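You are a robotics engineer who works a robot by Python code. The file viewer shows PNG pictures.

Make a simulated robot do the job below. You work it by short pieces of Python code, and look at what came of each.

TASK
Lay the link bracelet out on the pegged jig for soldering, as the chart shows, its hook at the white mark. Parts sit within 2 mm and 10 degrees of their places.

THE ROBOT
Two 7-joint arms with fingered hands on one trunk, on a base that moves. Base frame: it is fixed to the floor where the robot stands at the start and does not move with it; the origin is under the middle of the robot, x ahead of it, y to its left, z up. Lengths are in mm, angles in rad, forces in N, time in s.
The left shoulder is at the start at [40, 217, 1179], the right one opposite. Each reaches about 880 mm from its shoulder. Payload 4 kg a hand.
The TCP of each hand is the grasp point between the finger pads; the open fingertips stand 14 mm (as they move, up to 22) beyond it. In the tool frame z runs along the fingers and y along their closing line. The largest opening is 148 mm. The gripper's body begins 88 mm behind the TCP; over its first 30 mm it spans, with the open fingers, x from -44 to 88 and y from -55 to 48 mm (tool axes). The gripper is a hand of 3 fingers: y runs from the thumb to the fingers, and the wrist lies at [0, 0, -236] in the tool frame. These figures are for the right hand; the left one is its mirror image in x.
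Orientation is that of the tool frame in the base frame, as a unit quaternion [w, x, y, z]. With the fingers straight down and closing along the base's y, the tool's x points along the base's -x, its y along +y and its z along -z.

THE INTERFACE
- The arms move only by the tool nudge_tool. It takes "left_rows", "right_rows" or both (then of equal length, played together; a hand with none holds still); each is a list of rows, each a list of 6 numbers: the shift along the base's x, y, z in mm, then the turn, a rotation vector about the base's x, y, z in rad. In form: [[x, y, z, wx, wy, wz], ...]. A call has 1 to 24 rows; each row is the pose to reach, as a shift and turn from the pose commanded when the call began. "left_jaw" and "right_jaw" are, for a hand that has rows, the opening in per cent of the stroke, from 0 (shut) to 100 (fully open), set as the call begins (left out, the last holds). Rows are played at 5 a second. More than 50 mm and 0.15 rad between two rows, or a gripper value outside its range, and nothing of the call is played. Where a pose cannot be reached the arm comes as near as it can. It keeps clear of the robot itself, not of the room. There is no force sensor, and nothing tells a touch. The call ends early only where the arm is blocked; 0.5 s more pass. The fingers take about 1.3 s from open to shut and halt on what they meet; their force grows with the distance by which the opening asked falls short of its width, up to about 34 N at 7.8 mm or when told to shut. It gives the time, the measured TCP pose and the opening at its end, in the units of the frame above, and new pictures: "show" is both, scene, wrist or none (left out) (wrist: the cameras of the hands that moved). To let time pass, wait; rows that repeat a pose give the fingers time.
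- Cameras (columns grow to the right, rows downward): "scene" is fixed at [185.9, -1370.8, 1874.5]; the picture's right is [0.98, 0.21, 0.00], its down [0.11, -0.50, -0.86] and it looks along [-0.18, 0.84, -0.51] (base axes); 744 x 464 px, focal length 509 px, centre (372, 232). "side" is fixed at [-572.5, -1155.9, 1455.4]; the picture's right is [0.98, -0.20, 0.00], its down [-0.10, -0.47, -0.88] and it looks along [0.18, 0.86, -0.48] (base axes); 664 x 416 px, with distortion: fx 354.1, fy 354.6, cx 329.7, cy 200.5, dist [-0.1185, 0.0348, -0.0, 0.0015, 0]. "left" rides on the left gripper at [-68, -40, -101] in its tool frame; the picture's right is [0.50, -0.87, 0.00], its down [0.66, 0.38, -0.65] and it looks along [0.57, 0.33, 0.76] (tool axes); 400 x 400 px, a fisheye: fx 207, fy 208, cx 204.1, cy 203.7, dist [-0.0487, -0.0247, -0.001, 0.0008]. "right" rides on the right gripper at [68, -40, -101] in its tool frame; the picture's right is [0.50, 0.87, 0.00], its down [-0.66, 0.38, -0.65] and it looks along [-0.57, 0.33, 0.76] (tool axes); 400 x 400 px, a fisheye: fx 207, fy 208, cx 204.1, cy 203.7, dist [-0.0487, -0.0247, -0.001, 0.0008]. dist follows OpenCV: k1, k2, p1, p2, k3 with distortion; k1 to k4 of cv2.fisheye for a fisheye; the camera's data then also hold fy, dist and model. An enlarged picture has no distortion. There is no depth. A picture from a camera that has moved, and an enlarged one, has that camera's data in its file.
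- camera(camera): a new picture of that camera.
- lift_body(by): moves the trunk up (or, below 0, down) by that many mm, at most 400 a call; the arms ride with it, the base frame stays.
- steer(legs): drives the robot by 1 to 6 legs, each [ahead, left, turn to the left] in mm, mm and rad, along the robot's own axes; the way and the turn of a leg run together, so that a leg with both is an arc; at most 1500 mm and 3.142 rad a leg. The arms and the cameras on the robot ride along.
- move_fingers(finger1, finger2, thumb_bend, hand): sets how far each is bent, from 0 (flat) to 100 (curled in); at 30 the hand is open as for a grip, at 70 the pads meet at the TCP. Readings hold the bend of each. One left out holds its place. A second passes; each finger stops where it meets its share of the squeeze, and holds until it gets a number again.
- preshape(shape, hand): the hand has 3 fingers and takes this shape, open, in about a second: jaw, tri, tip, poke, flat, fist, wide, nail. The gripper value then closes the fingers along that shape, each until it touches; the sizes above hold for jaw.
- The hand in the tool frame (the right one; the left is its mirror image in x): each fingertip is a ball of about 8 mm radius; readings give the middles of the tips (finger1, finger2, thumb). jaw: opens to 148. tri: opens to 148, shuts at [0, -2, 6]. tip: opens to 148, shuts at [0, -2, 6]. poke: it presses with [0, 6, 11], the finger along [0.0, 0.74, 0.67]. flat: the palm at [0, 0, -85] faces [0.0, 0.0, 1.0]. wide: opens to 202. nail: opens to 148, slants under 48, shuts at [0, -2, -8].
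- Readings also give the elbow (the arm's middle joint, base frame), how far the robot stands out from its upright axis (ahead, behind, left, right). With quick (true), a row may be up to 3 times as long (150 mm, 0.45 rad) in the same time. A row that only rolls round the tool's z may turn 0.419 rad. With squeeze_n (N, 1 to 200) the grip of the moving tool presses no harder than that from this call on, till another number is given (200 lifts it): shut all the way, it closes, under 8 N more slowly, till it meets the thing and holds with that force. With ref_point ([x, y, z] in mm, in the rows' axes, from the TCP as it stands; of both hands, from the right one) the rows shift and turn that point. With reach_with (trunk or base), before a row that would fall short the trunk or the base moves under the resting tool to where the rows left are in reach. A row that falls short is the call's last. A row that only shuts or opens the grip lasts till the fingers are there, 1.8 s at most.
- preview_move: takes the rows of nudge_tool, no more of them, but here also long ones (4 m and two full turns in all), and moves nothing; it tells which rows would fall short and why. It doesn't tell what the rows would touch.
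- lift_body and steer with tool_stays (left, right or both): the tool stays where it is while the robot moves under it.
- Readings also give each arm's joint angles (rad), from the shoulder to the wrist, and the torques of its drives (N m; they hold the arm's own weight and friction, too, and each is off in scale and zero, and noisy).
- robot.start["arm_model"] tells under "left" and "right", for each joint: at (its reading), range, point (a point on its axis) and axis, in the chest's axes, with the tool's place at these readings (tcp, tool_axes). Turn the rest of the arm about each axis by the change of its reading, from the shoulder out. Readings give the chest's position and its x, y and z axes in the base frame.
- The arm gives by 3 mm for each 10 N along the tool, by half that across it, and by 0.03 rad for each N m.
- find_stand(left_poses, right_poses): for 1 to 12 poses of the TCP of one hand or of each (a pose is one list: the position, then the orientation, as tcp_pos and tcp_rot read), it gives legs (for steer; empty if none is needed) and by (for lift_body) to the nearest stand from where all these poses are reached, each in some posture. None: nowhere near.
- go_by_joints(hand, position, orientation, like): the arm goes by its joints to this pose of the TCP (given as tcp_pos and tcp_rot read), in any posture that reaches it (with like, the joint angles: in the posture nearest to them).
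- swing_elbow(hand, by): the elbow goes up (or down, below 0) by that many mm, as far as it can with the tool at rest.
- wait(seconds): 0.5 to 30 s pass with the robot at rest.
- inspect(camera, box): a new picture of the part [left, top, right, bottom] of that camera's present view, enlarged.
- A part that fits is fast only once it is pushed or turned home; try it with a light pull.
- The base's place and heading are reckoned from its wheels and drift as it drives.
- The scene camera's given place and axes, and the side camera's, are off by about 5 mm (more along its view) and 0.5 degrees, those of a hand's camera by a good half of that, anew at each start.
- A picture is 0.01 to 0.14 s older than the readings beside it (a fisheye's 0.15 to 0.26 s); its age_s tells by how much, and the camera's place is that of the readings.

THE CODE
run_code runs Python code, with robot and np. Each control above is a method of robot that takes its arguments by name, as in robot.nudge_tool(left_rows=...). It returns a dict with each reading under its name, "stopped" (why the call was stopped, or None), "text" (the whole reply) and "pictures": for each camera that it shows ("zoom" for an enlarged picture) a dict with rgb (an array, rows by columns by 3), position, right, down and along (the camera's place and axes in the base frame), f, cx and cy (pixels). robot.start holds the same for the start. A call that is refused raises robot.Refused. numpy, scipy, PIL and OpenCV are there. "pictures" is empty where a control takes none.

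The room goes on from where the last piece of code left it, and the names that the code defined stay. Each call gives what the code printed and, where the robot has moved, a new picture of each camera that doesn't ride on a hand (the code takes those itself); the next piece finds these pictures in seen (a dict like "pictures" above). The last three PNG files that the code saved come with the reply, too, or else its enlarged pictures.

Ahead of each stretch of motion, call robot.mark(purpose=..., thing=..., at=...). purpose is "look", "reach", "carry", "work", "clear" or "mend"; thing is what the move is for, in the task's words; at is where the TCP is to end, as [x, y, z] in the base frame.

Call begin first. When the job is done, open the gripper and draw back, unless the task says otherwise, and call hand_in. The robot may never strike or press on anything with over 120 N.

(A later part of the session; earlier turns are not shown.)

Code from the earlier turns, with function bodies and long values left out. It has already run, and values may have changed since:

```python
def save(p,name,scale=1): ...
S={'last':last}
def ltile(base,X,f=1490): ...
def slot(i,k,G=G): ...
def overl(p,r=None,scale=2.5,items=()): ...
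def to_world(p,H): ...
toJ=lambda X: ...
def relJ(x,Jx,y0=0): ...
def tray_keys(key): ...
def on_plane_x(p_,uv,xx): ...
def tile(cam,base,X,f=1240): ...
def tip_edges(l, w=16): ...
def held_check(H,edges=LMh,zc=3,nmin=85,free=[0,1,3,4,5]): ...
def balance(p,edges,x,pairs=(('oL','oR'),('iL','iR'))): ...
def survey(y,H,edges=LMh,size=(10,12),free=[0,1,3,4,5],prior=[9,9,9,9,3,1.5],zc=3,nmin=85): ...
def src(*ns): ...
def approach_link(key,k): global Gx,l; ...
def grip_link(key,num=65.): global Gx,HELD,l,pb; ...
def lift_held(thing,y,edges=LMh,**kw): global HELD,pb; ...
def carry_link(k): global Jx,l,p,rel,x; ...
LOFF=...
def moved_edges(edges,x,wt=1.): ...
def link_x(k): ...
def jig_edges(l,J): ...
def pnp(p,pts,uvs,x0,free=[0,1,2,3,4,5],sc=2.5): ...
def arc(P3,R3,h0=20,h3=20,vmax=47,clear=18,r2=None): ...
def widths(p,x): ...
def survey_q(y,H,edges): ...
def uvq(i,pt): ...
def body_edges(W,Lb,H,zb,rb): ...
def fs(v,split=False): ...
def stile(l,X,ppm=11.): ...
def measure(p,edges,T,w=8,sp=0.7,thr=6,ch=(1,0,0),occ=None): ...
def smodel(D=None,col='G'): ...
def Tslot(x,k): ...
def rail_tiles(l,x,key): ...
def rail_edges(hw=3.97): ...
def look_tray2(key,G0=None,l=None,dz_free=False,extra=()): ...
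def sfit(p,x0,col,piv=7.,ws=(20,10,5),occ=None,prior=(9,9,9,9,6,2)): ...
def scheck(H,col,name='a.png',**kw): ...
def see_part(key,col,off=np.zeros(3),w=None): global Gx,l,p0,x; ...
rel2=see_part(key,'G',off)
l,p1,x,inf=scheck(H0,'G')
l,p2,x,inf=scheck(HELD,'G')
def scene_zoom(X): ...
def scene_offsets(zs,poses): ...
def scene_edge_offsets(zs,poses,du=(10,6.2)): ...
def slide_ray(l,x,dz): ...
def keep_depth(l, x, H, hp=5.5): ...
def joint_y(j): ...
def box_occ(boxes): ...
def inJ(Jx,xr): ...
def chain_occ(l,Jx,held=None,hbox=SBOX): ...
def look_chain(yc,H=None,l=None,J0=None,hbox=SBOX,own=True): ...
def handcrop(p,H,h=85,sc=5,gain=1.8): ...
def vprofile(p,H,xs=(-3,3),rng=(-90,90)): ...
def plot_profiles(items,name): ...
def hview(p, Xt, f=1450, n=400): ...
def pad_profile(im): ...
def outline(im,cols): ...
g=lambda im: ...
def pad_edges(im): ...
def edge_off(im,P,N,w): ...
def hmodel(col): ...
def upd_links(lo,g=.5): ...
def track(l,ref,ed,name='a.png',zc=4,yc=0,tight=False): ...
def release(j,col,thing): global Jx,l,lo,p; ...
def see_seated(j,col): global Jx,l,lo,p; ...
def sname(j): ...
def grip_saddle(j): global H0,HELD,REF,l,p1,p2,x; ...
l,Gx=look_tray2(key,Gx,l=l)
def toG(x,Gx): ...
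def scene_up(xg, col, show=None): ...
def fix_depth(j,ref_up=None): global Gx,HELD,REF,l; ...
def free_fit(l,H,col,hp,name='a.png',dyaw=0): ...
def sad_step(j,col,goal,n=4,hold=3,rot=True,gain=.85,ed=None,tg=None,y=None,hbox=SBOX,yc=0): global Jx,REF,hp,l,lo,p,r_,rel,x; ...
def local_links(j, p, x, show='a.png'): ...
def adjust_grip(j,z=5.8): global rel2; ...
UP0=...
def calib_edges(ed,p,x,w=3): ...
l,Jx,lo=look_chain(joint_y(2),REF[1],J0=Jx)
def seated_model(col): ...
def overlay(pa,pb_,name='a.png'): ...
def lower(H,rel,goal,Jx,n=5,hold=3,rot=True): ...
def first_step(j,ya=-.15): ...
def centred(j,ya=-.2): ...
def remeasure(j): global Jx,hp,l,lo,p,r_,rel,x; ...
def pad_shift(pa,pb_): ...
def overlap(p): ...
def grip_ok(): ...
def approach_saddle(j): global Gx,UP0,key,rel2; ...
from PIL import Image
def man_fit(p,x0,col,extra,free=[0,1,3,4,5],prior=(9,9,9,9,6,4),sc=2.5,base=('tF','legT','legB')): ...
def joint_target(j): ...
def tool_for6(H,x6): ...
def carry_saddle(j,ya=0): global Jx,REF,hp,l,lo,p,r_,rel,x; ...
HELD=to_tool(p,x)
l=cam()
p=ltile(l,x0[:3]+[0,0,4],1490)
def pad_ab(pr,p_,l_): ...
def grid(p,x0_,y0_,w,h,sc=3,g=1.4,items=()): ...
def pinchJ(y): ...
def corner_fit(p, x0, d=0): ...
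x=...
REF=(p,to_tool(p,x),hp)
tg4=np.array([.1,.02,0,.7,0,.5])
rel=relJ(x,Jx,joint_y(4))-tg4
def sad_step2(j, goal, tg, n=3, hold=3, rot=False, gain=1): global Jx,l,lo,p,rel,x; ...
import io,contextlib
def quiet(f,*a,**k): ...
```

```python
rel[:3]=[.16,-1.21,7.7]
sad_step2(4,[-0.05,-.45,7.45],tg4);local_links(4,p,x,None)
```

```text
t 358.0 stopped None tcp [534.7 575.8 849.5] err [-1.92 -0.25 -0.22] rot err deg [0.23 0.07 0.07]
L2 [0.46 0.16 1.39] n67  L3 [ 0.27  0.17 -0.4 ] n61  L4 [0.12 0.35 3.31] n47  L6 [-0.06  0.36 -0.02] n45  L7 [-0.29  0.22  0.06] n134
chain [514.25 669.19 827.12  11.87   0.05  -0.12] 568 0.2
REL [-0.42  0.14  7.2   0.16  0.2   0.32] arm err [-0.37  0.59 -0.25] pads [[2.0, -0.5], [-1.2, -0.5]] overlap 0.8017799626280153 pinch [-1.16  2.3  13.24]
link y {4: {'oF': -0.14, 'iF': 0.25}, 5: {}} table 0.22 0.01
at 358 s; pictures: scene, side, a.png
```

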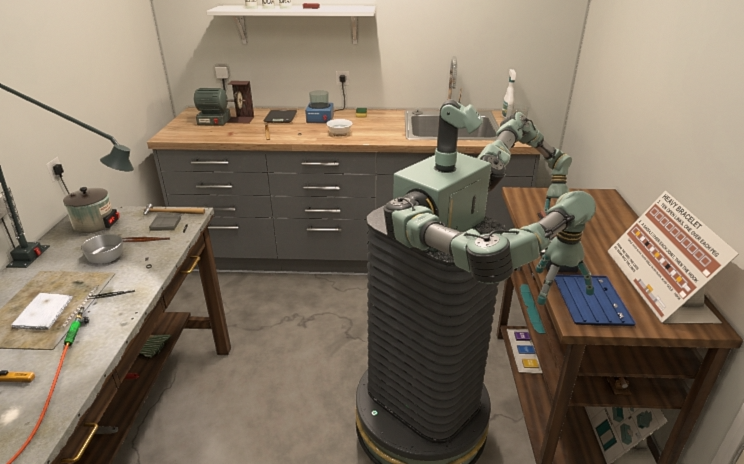

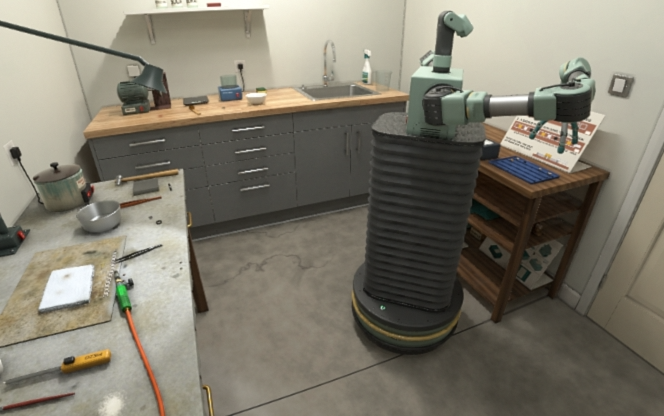

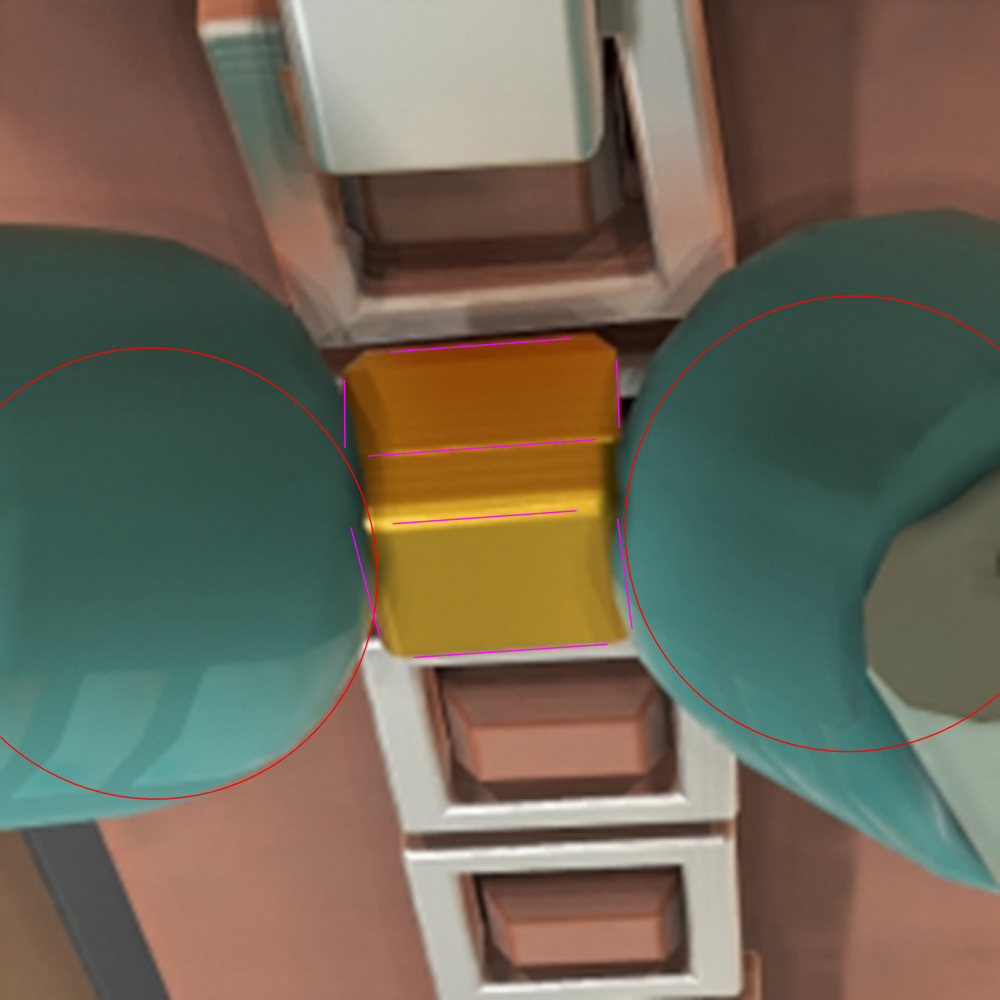

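```python
sad_step2(4,rel[:3]+[.27,-.7,.5],tg4);local_links(4,p,x,None)
```

```text
t 359.3 stopped None tcp [534.  574.6 851.8] err [-3.03 -0.82  1.58] rot err deg [0.23 0.07 0.07]
L2 [0.42 0.2  1.61] n66  L3 [ 0.3   0.22 -0.47] n61  L4 [0.14 0.25 3.46] n84  L6 [0.02 0.24 0.01] n37  L7 [-0.32  0.49  0.04] n131
chain [514.62 670.26 828.67  11.85   0.01  -0.02] 597 0.23
REL [-0.17 -1.02  8.45  0.18  0.17  0.39] arm err [-0.02 -0.46  0.75] pads [[2.1, -0.5], [-1.3, -0.6]] overlap 0.8161096573348527 pinch [-0.9   1.14 14.49]
link y {4: {'oF': -0.06, 'iF': 0.26}, 5: {'oN': -0.37}} table 0.22 0.01
at 359 s; pictures: scene, side, a.png
```

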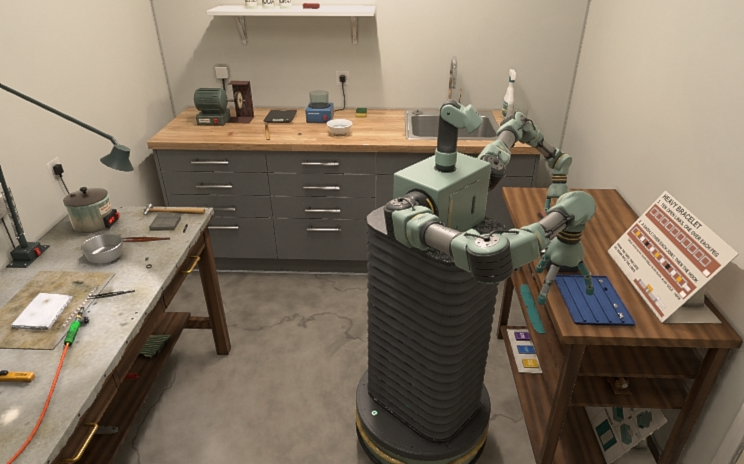

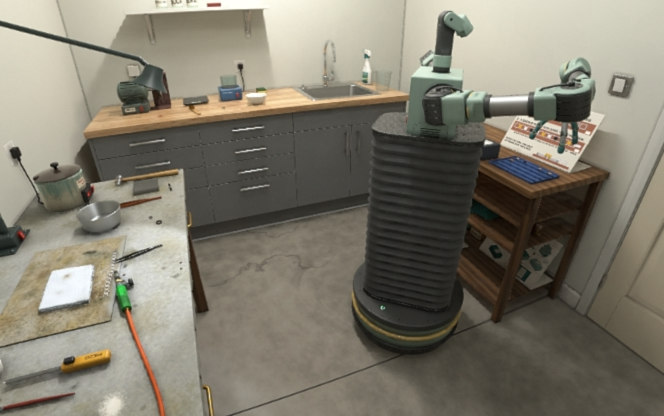

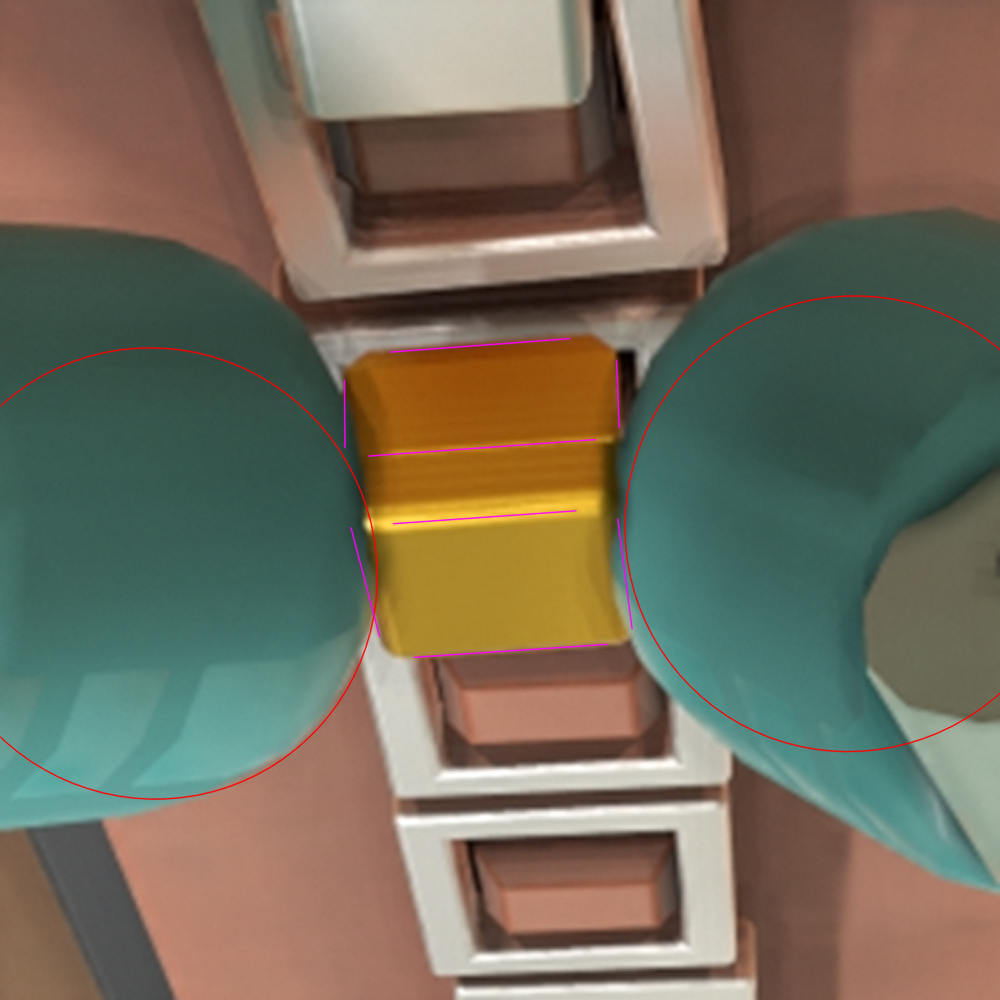

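```python
sad_step2(4,rel[:3]+[.12,.22,-.78],tg4);local_links(4,p,x,None)
```

```text
t 360.6 stopped None tcp [535.  574.1 851.5] err [-2.1  -1.56  2.06] rot err deg [0.23 0.07 0.07]
L2 [0.43 0.2  1.4 ] n67  L3 [ 0.28  0.21 -0.48] n61  L4 [0.11 0.26 3.33] n64  L6 [-0.07  0.43 -0.09] n38  L7 [-0.32  0.3   0.03] n134
chain [515.33 670.78 828.    11.91   0.05  -0.04] 583 0.29
REL [ 0.26 -0.87  7.81  0.17  0.16  0.31] arm err [ 0.31 -0.06  0.14] pads [[2.2, -0.6], [-1.4, -0.8]] overlap 0.8181808937556414 pinch [-0.48  1.29 13.85]
link y {4: {'oF': -0.06, 'iF': 0.27}, 5: {'oN': -0.36}} table 0.22 0.01
at 361 s; pictures: scene, side, a.png
```

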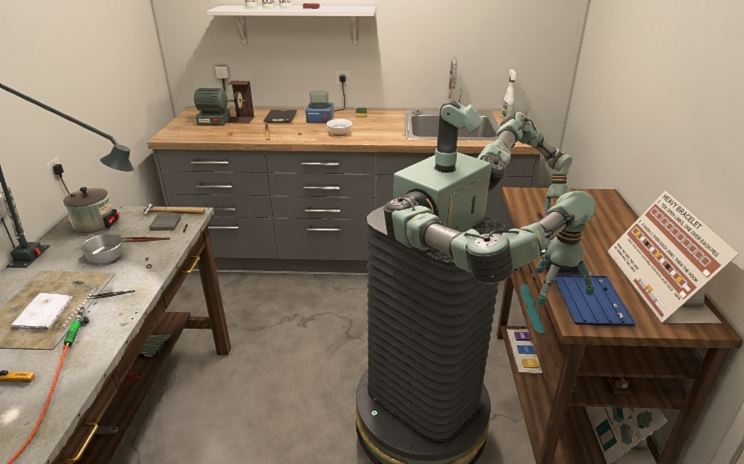

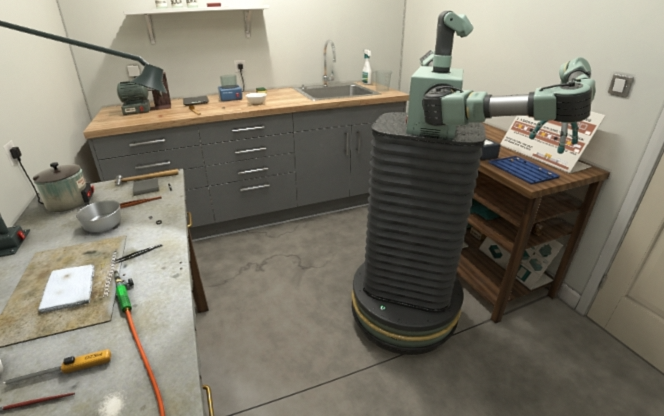

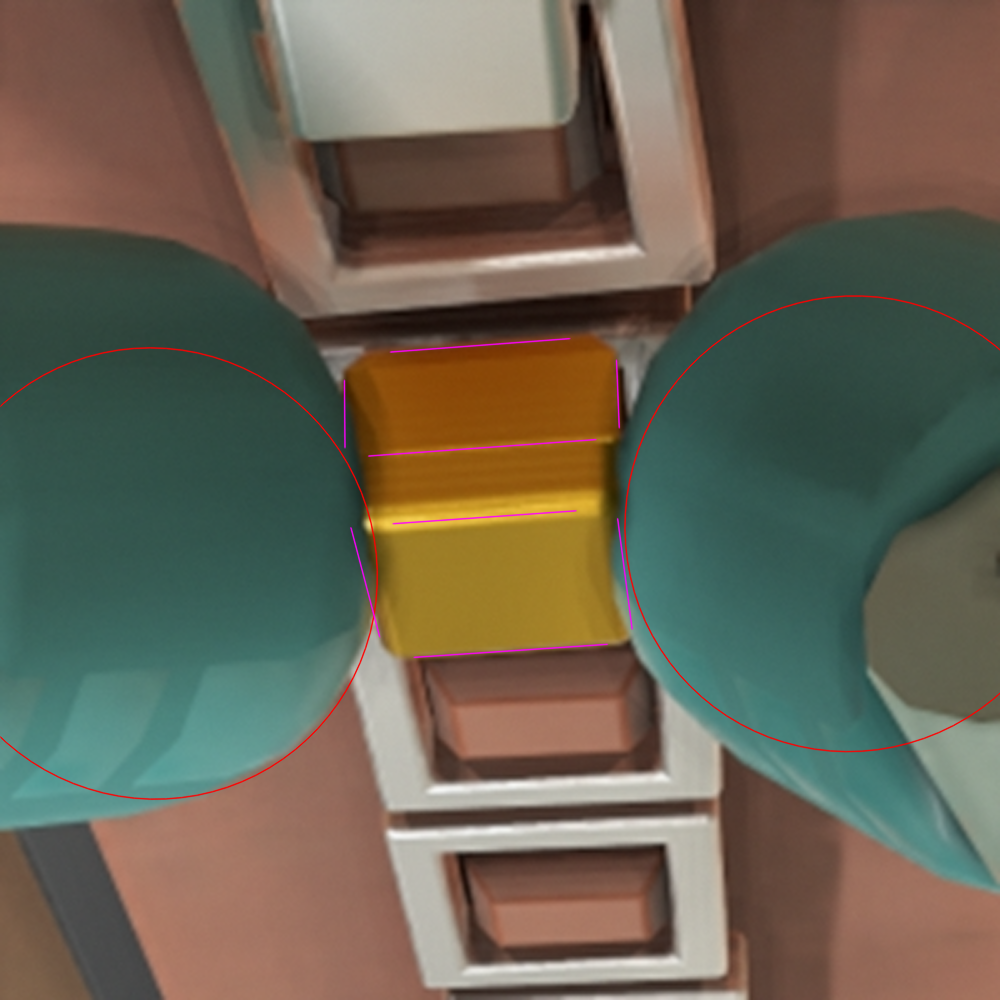

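```python
S['roll']=0
xs=release(4,'G',sname(4));save({'rgb':overl(p)},'b.png')
```

```text
t 362.0 None bend [65.0, 42.0, 64.0] tips [[-15.8, 8.5, 5.6], [0.3, -19.9, 6.7]] dist 32.66
L2 [0.36 0.23 1.52] n66  L3 [ 0.22  0.26 -0.6 ] n62  L4 [ 0.04 -0.11  3.21] n52  L5 [-0.3  -0.06 -0.17] n42  L6 [-0.12  0.38  0.  ] n129  L7 [-0.39  0.31 -0.5 ] n134
chain [515.39 670.74 828.02  11.87   0.1    0.07] 714 0.31
seated [-0.05 -0.68  0.3  -3.89  0.   -0.01] 44 0.45 {'tL': (0.3, 11), 'tF': (-0.5, 10), 'tR': (0.8, 11), 'band': (-0.3, 12)}
at 362 s; pictures: scene, side, a.png, b.png
```

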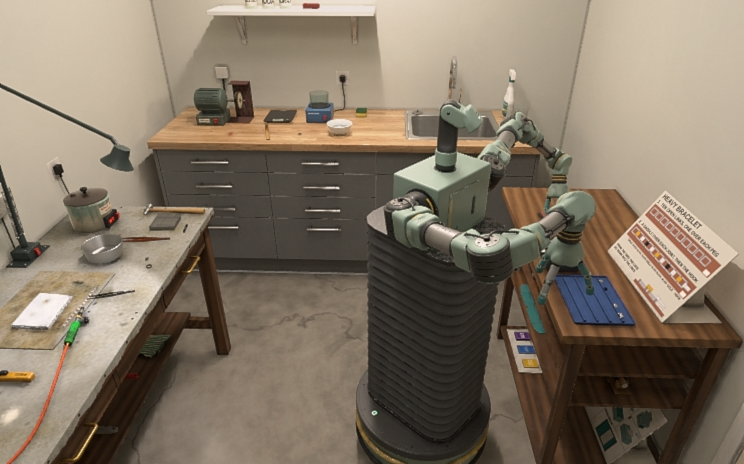

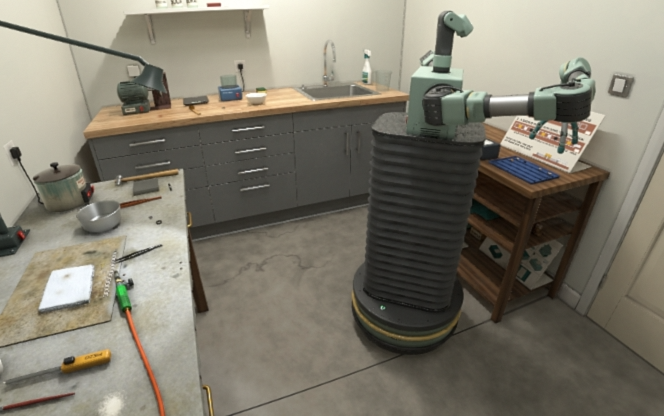

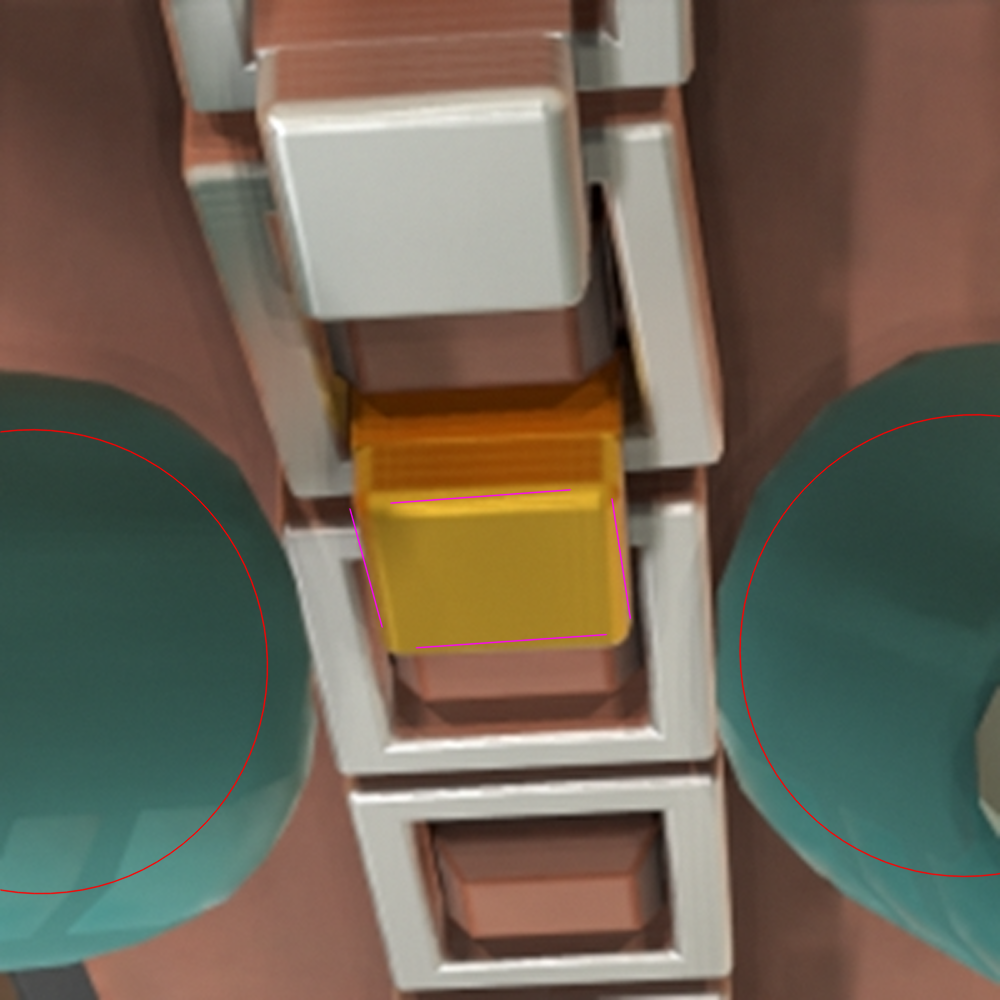

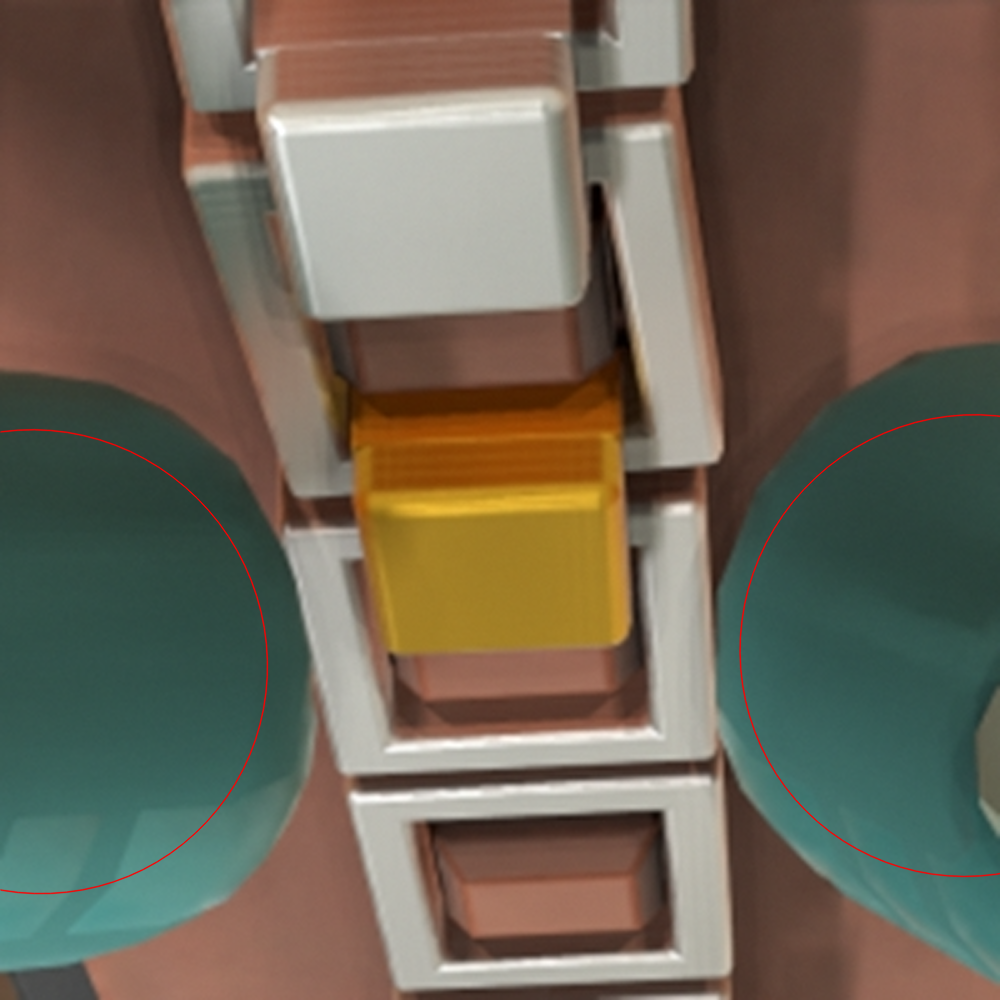

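```python
LOFF[4]=(.08,.05,3.3);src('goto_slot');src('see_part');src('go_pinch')
approach_saddle(5);print(rel2,grip_ok())
```

```text
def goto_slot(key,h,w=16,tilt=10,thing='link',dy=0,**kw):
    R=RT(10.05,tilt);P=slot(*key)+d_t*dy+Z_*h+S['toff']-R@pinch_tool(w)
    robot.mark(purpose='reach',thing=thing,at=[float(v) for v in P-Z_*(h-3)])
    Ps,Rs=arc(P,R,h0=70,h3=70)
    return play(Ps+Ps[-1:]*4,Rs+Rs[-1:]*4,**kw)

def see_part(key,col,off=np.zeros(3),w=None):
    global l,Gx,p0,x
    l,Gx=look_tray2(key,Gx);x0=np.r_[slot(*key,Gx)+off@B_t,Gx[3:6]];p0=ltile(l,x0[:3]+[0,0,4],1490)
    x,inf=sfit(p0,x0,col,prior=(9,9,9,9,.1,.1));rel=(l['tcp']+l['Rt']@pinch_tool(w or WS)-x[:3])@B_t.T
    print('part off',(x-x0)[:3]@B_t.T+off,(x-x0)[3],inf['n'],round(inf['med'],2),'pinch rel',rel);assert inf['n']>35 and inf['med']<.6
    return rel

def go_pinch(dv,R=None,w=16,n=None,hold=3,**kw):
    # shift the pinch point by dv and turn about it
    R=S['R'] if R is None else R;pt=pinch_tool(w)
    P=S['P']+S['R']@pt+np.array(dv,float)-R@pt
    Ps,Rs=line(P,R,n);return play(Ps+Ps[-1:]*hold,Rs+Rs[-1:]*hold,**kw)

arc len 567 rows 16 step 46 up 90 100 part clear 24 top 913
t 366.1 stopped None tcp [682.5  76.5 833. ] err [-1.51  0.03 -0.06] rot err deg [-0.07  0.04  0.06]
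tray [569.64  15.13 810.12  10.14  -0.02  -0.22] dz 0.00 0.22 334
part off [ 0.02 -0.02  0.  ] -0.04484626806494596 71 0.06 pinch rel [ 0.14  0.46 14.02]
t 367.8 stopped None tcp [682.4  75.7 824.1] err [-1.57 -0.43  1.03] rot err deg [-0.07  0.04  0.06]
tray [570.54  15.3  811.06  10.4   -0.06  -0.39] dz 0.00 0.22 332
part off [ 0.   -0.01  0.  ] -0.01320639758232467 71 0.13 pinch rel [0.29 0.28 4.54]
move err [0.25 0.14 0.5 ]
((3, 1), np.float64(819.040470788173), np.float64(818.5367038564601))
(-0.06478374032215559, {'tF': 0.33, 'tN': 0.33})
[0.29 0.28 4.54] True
at 368 s; pictures: scene, side, a.png
```

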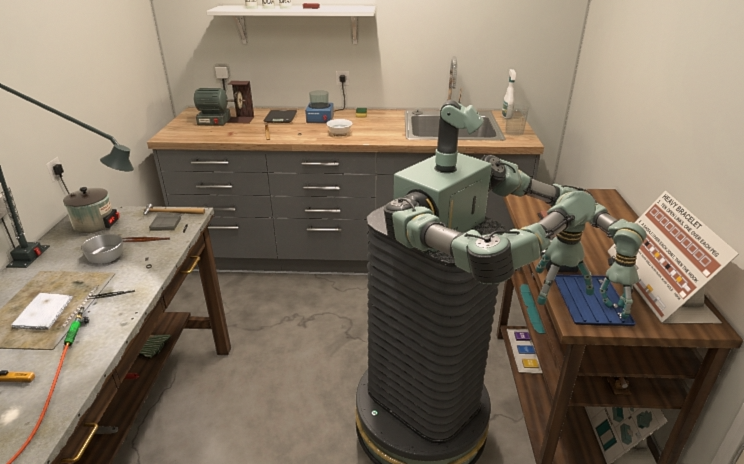

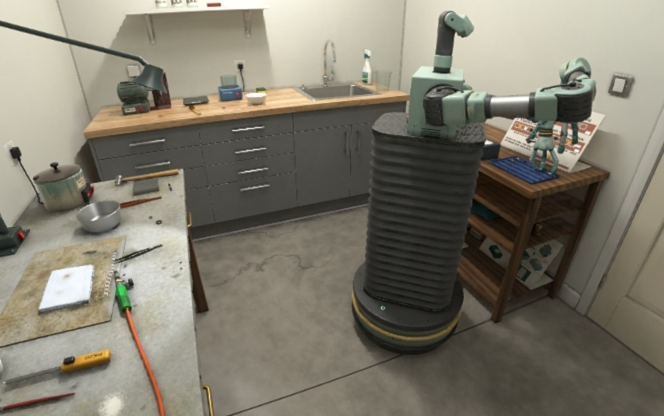

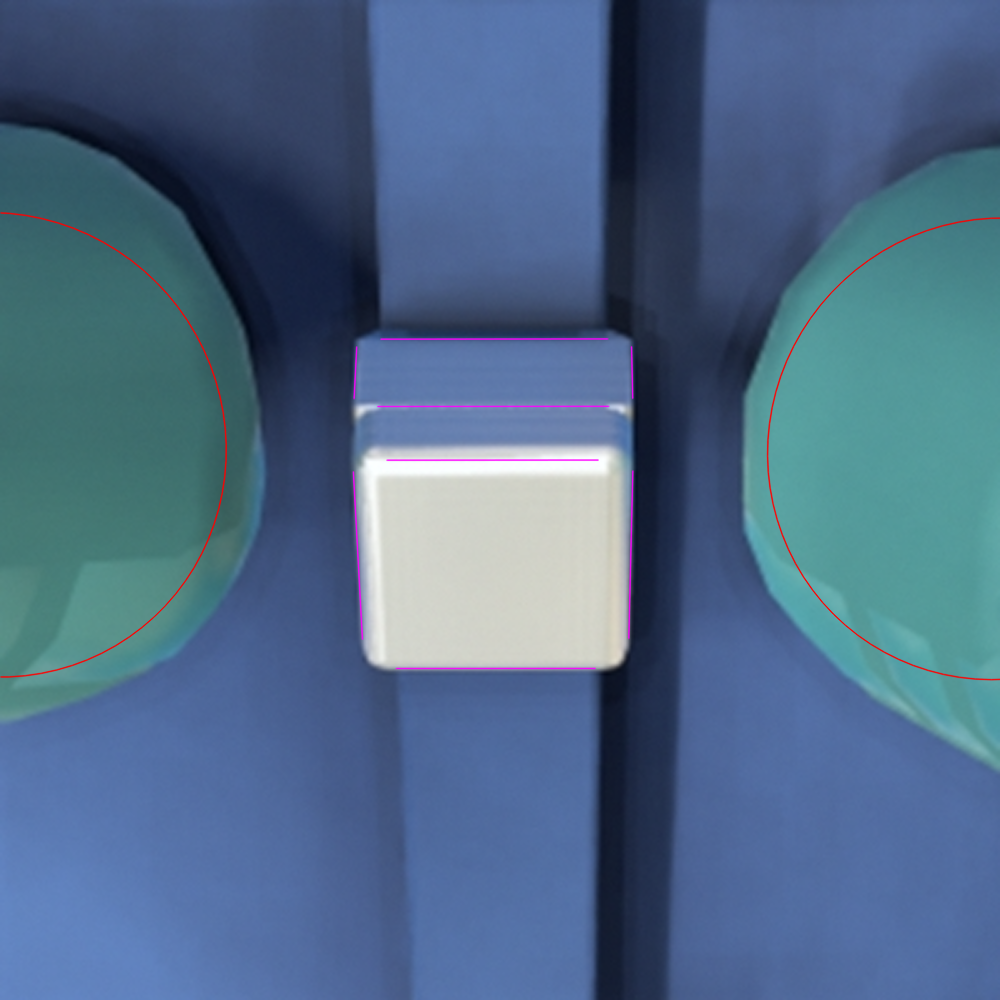

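```python
HK=[]
def hook_pics(tag):
    ph=ltile(l,slot(3,0,Gx)+[0,0,4],1490);HK.append((ph,Gx.copy()));save({'rgb':overl(ph)},tag);print('hook dist',np.linalg.norm(slot(3,0,Gx)-l['position']),ph['f'])
hook_pics('h1.png');print(slot(3,0,Gx),slot(3,1,Gx))
r_=robot.camera(camera='right')['pictures'];print(r_.keys())
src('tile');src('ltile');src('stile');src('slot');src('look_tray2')
```

```text
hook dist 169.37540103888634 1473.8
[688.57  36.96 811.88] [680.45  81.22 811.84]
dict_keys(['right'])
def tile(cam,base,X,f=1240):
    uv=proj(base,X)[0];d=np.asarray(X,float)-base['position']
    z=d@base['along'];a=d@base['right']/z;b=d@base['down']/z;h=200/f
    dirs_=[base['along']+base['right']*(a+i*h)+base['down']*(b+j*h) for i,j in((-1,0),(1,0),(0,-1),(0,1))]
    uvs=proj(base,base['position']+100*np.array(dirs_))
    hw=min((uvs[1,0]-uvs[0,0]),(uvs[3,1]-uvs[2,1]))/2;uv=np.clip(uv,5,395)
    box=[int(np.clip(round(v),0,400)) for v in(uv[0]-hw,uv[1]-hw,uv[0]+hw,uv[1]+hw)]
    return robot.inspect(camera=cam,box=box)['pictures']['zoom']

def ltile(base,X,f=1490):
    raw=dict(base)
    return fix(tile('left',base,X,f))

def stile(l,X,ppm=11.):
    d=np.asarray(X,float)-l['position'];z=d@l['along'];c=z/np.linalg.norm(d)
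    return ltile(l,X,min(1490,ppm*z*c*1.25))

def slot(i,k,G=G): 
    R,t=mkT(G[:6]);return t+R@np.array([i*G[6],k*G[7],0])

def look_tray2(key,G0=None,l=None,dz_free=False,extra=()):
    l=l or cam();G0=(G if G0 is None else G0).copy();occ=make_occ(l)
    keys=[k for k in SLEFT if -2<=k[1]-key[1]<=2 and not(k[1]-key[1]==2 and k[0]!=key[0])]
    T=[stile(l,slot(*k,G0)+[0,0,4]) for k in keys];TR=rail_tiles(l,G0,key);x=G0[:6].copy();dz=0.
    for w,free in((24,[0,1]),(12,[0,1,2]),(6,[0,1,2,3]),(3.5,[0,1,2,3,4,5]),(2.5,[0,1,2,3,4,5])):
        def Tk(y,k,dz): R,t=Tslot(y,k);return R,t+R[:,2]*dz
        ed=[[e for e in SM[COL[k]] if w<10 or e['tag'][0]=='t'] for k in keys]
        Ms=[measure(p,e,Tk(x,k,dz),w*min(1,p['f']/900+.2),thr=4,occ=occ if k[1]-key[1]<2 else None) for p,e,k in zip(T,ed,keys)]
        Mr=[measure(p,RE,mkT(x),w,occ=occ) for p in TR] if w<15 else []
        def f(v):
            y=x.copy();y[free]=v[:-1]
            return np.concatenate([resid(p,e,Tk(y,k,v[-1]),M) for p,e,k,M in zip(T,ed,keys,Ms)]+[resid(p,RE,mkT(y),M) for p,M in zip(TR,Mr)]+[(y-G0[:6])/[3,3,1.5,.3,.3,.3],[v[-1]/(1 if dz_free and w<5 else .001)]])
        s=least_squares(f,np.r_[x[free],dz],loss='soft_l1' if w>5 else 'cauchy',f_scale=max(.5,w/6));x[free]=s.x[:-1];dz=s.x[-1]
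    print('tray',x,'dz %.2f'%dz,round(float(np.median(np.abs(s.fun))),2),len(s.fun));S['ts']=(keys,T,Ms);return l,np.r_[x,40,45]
at 368 s; pictures: h1.png
```

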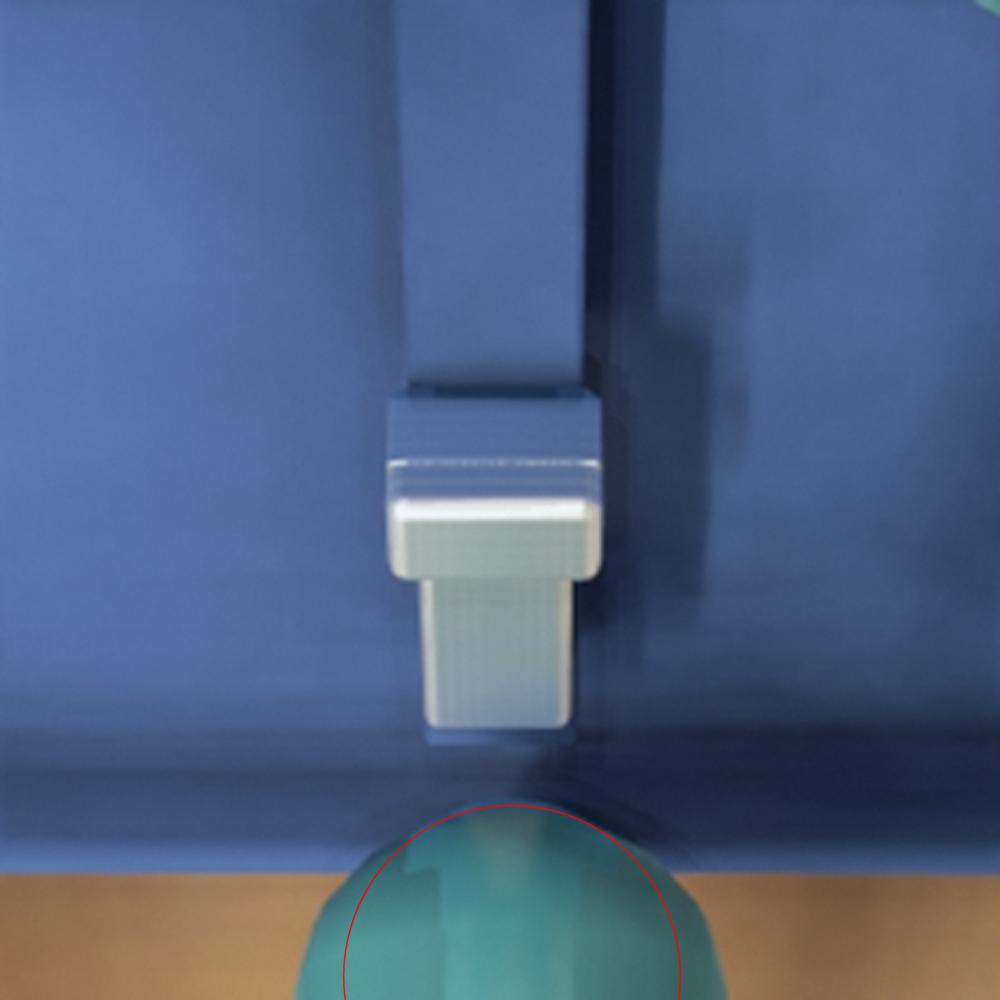

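```python
grip_saddle(5);fix_depth(5,UP0[0]);print(overlap(p2))
Image.fromarray(np.hstack([handcrop(p1,HELD,sc=4),handcrop(p2,HELD,sc=4)])).save('a.png')
```

```text
t 369.2 None bend [66.0, 42.0, 66.0] tips [[-14.4, 7.9, 6.0], [-0.1, -14.3, 5.4]] dist 26.41
t 370.2 bend [67.0, 42.0, 67.0] tips [[-12.6, 7.0, 5.2], [0.3, -13.5, 5.5]] dist 24.22 [682.4, 75.8, 824.3]
held moved: tips [ 0.47 -0.63 -0.  ] top [ 0.42 -0.63 -0.  ] [ 2.9  -0.09 -0.4 ] 45 0.1 {'tL': (-0.0, 3), 'tF': (-0.0, 10), 'legB': (-0.1, 11), 'legT': (-0.1, 11), 'legVL': (-0.6, 1), 'legVR': (-0.1, 4)}
t 372.0 stopped None tcp [682.1  75.8 827.7] err [-1.87 -0.33  1.03] rot err deg [-0.07  0.04  0.06]
held moved: tips [-0.02 -0.16 -0.  ] top [ 0.31 -0.34 -0.01] [0.38 1.51 2.69] 43 0.25 {'tL': (0.5, 3), 'tF': (-0.0, 10), 'legB': (1.9, 11), 'legT': (-0.0, 11), 'legVL': (-1.0, 2), 'legVR': (1.6, 1)}
pinch height 4.537343222357208 4.54230754509174 pads [[0.6, 8.7], [-6.9, -0.7]] tilt [3.1  1.44 2.38]
tray [569.79  14.59 811.45  10.21   0.08  -0.25] dz 0.00 0.21 267
scene -2.0504414651309983 {'tF': 0.33, 'tN': 0.32} depth fix -0.6303675316853469
0.9967922418192141
at 372 s; pictures: scene, side, b.png, c.png, a.png
```

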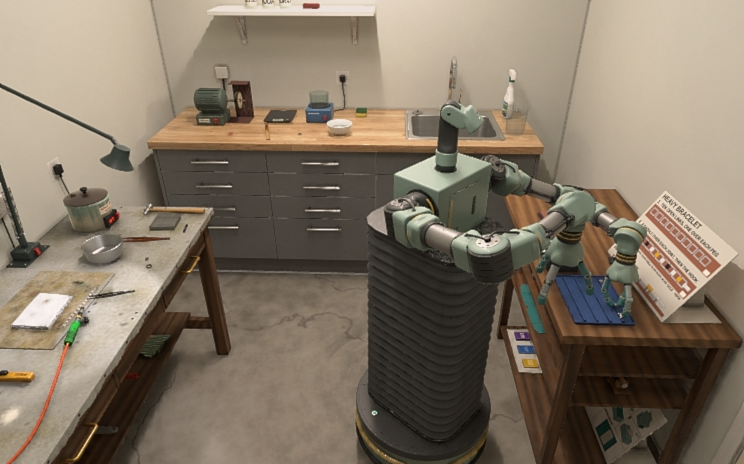

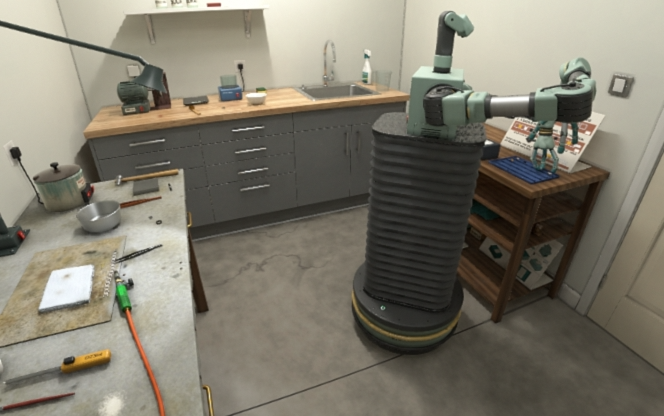

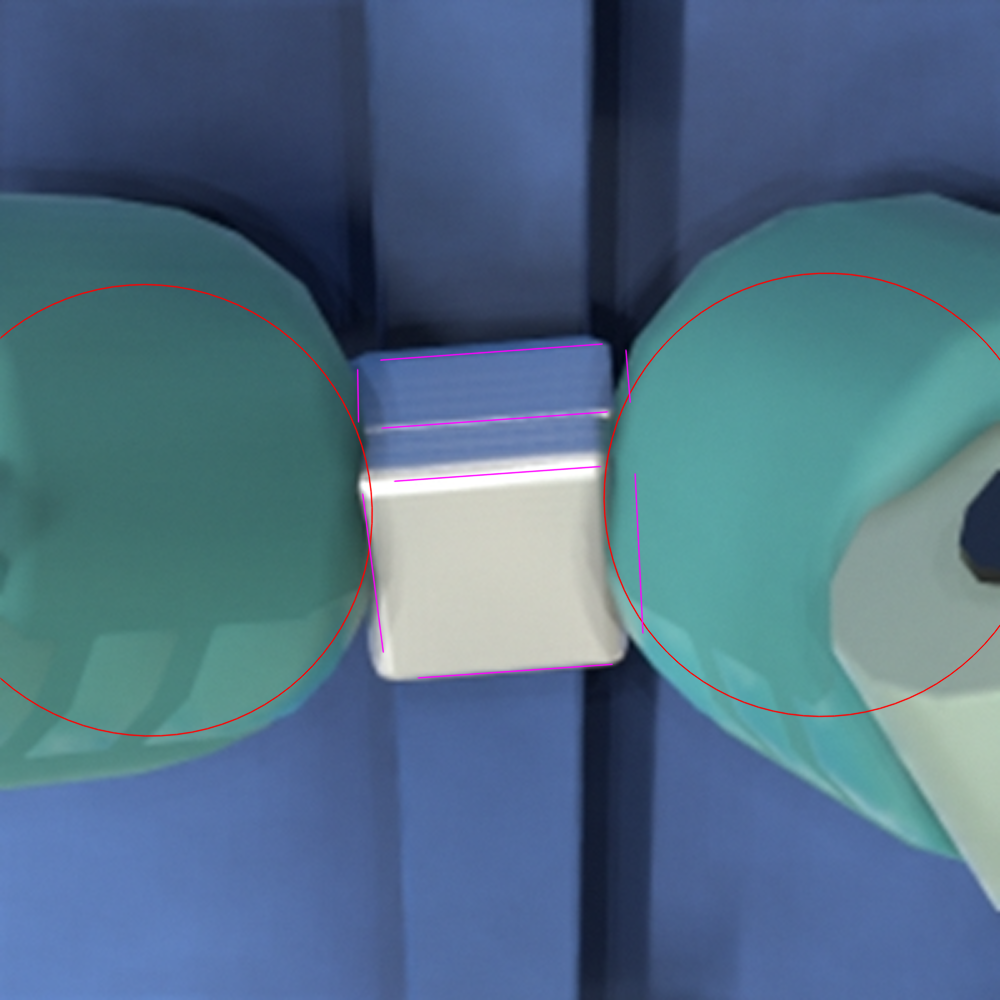

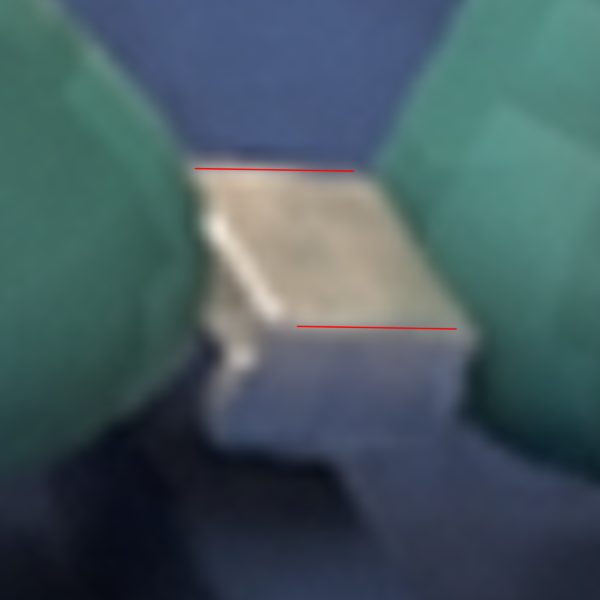

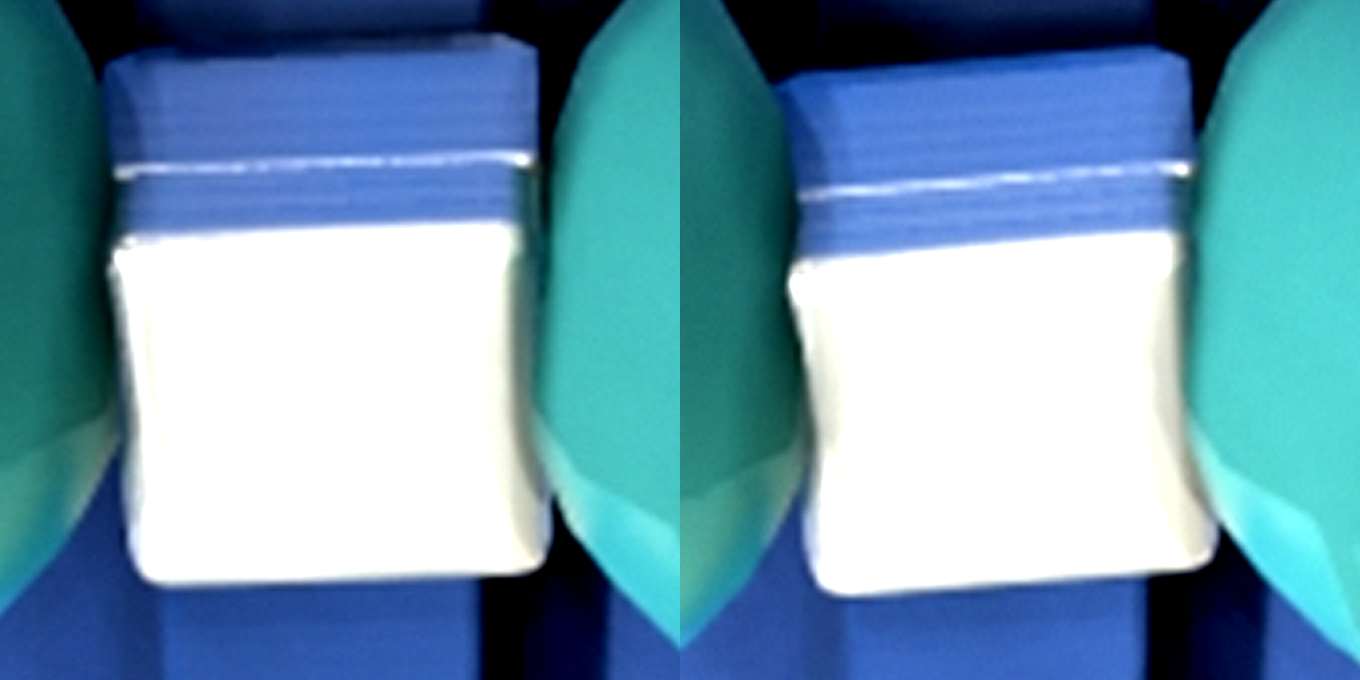

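```python
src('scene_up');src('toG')
Image.fromarray(grid(p2,310,320,360,380,g=1.1)).save('a.png')
```

```text
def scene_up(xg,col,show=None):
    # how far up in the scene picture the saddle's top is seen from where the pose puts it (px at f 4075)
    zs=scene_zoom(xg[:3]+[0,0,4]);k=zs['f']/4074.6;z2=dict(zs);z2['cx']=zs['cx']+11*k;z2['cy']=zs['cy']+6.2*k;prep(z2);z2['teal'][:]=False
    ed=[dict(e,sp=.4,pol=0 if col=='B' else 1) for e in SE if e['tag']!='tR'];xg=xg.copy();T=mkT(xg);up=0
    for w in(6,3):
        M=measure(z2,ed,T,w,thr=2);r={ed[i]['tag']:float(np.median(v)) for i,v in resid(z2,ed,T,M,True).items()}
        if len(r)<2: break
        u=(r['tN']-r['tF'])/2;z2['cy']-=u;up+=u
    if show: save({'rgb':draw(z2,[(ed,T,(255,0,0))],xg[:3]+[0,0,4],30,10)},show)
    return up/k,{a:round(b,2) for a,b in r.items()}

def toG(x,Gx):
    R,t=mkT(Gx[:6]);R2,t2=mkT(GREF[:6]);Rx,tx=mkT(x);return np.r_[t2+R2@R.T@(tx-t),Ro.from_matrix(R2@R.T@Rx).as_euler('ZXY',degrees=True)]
at 372 s; pictures: a.png
```

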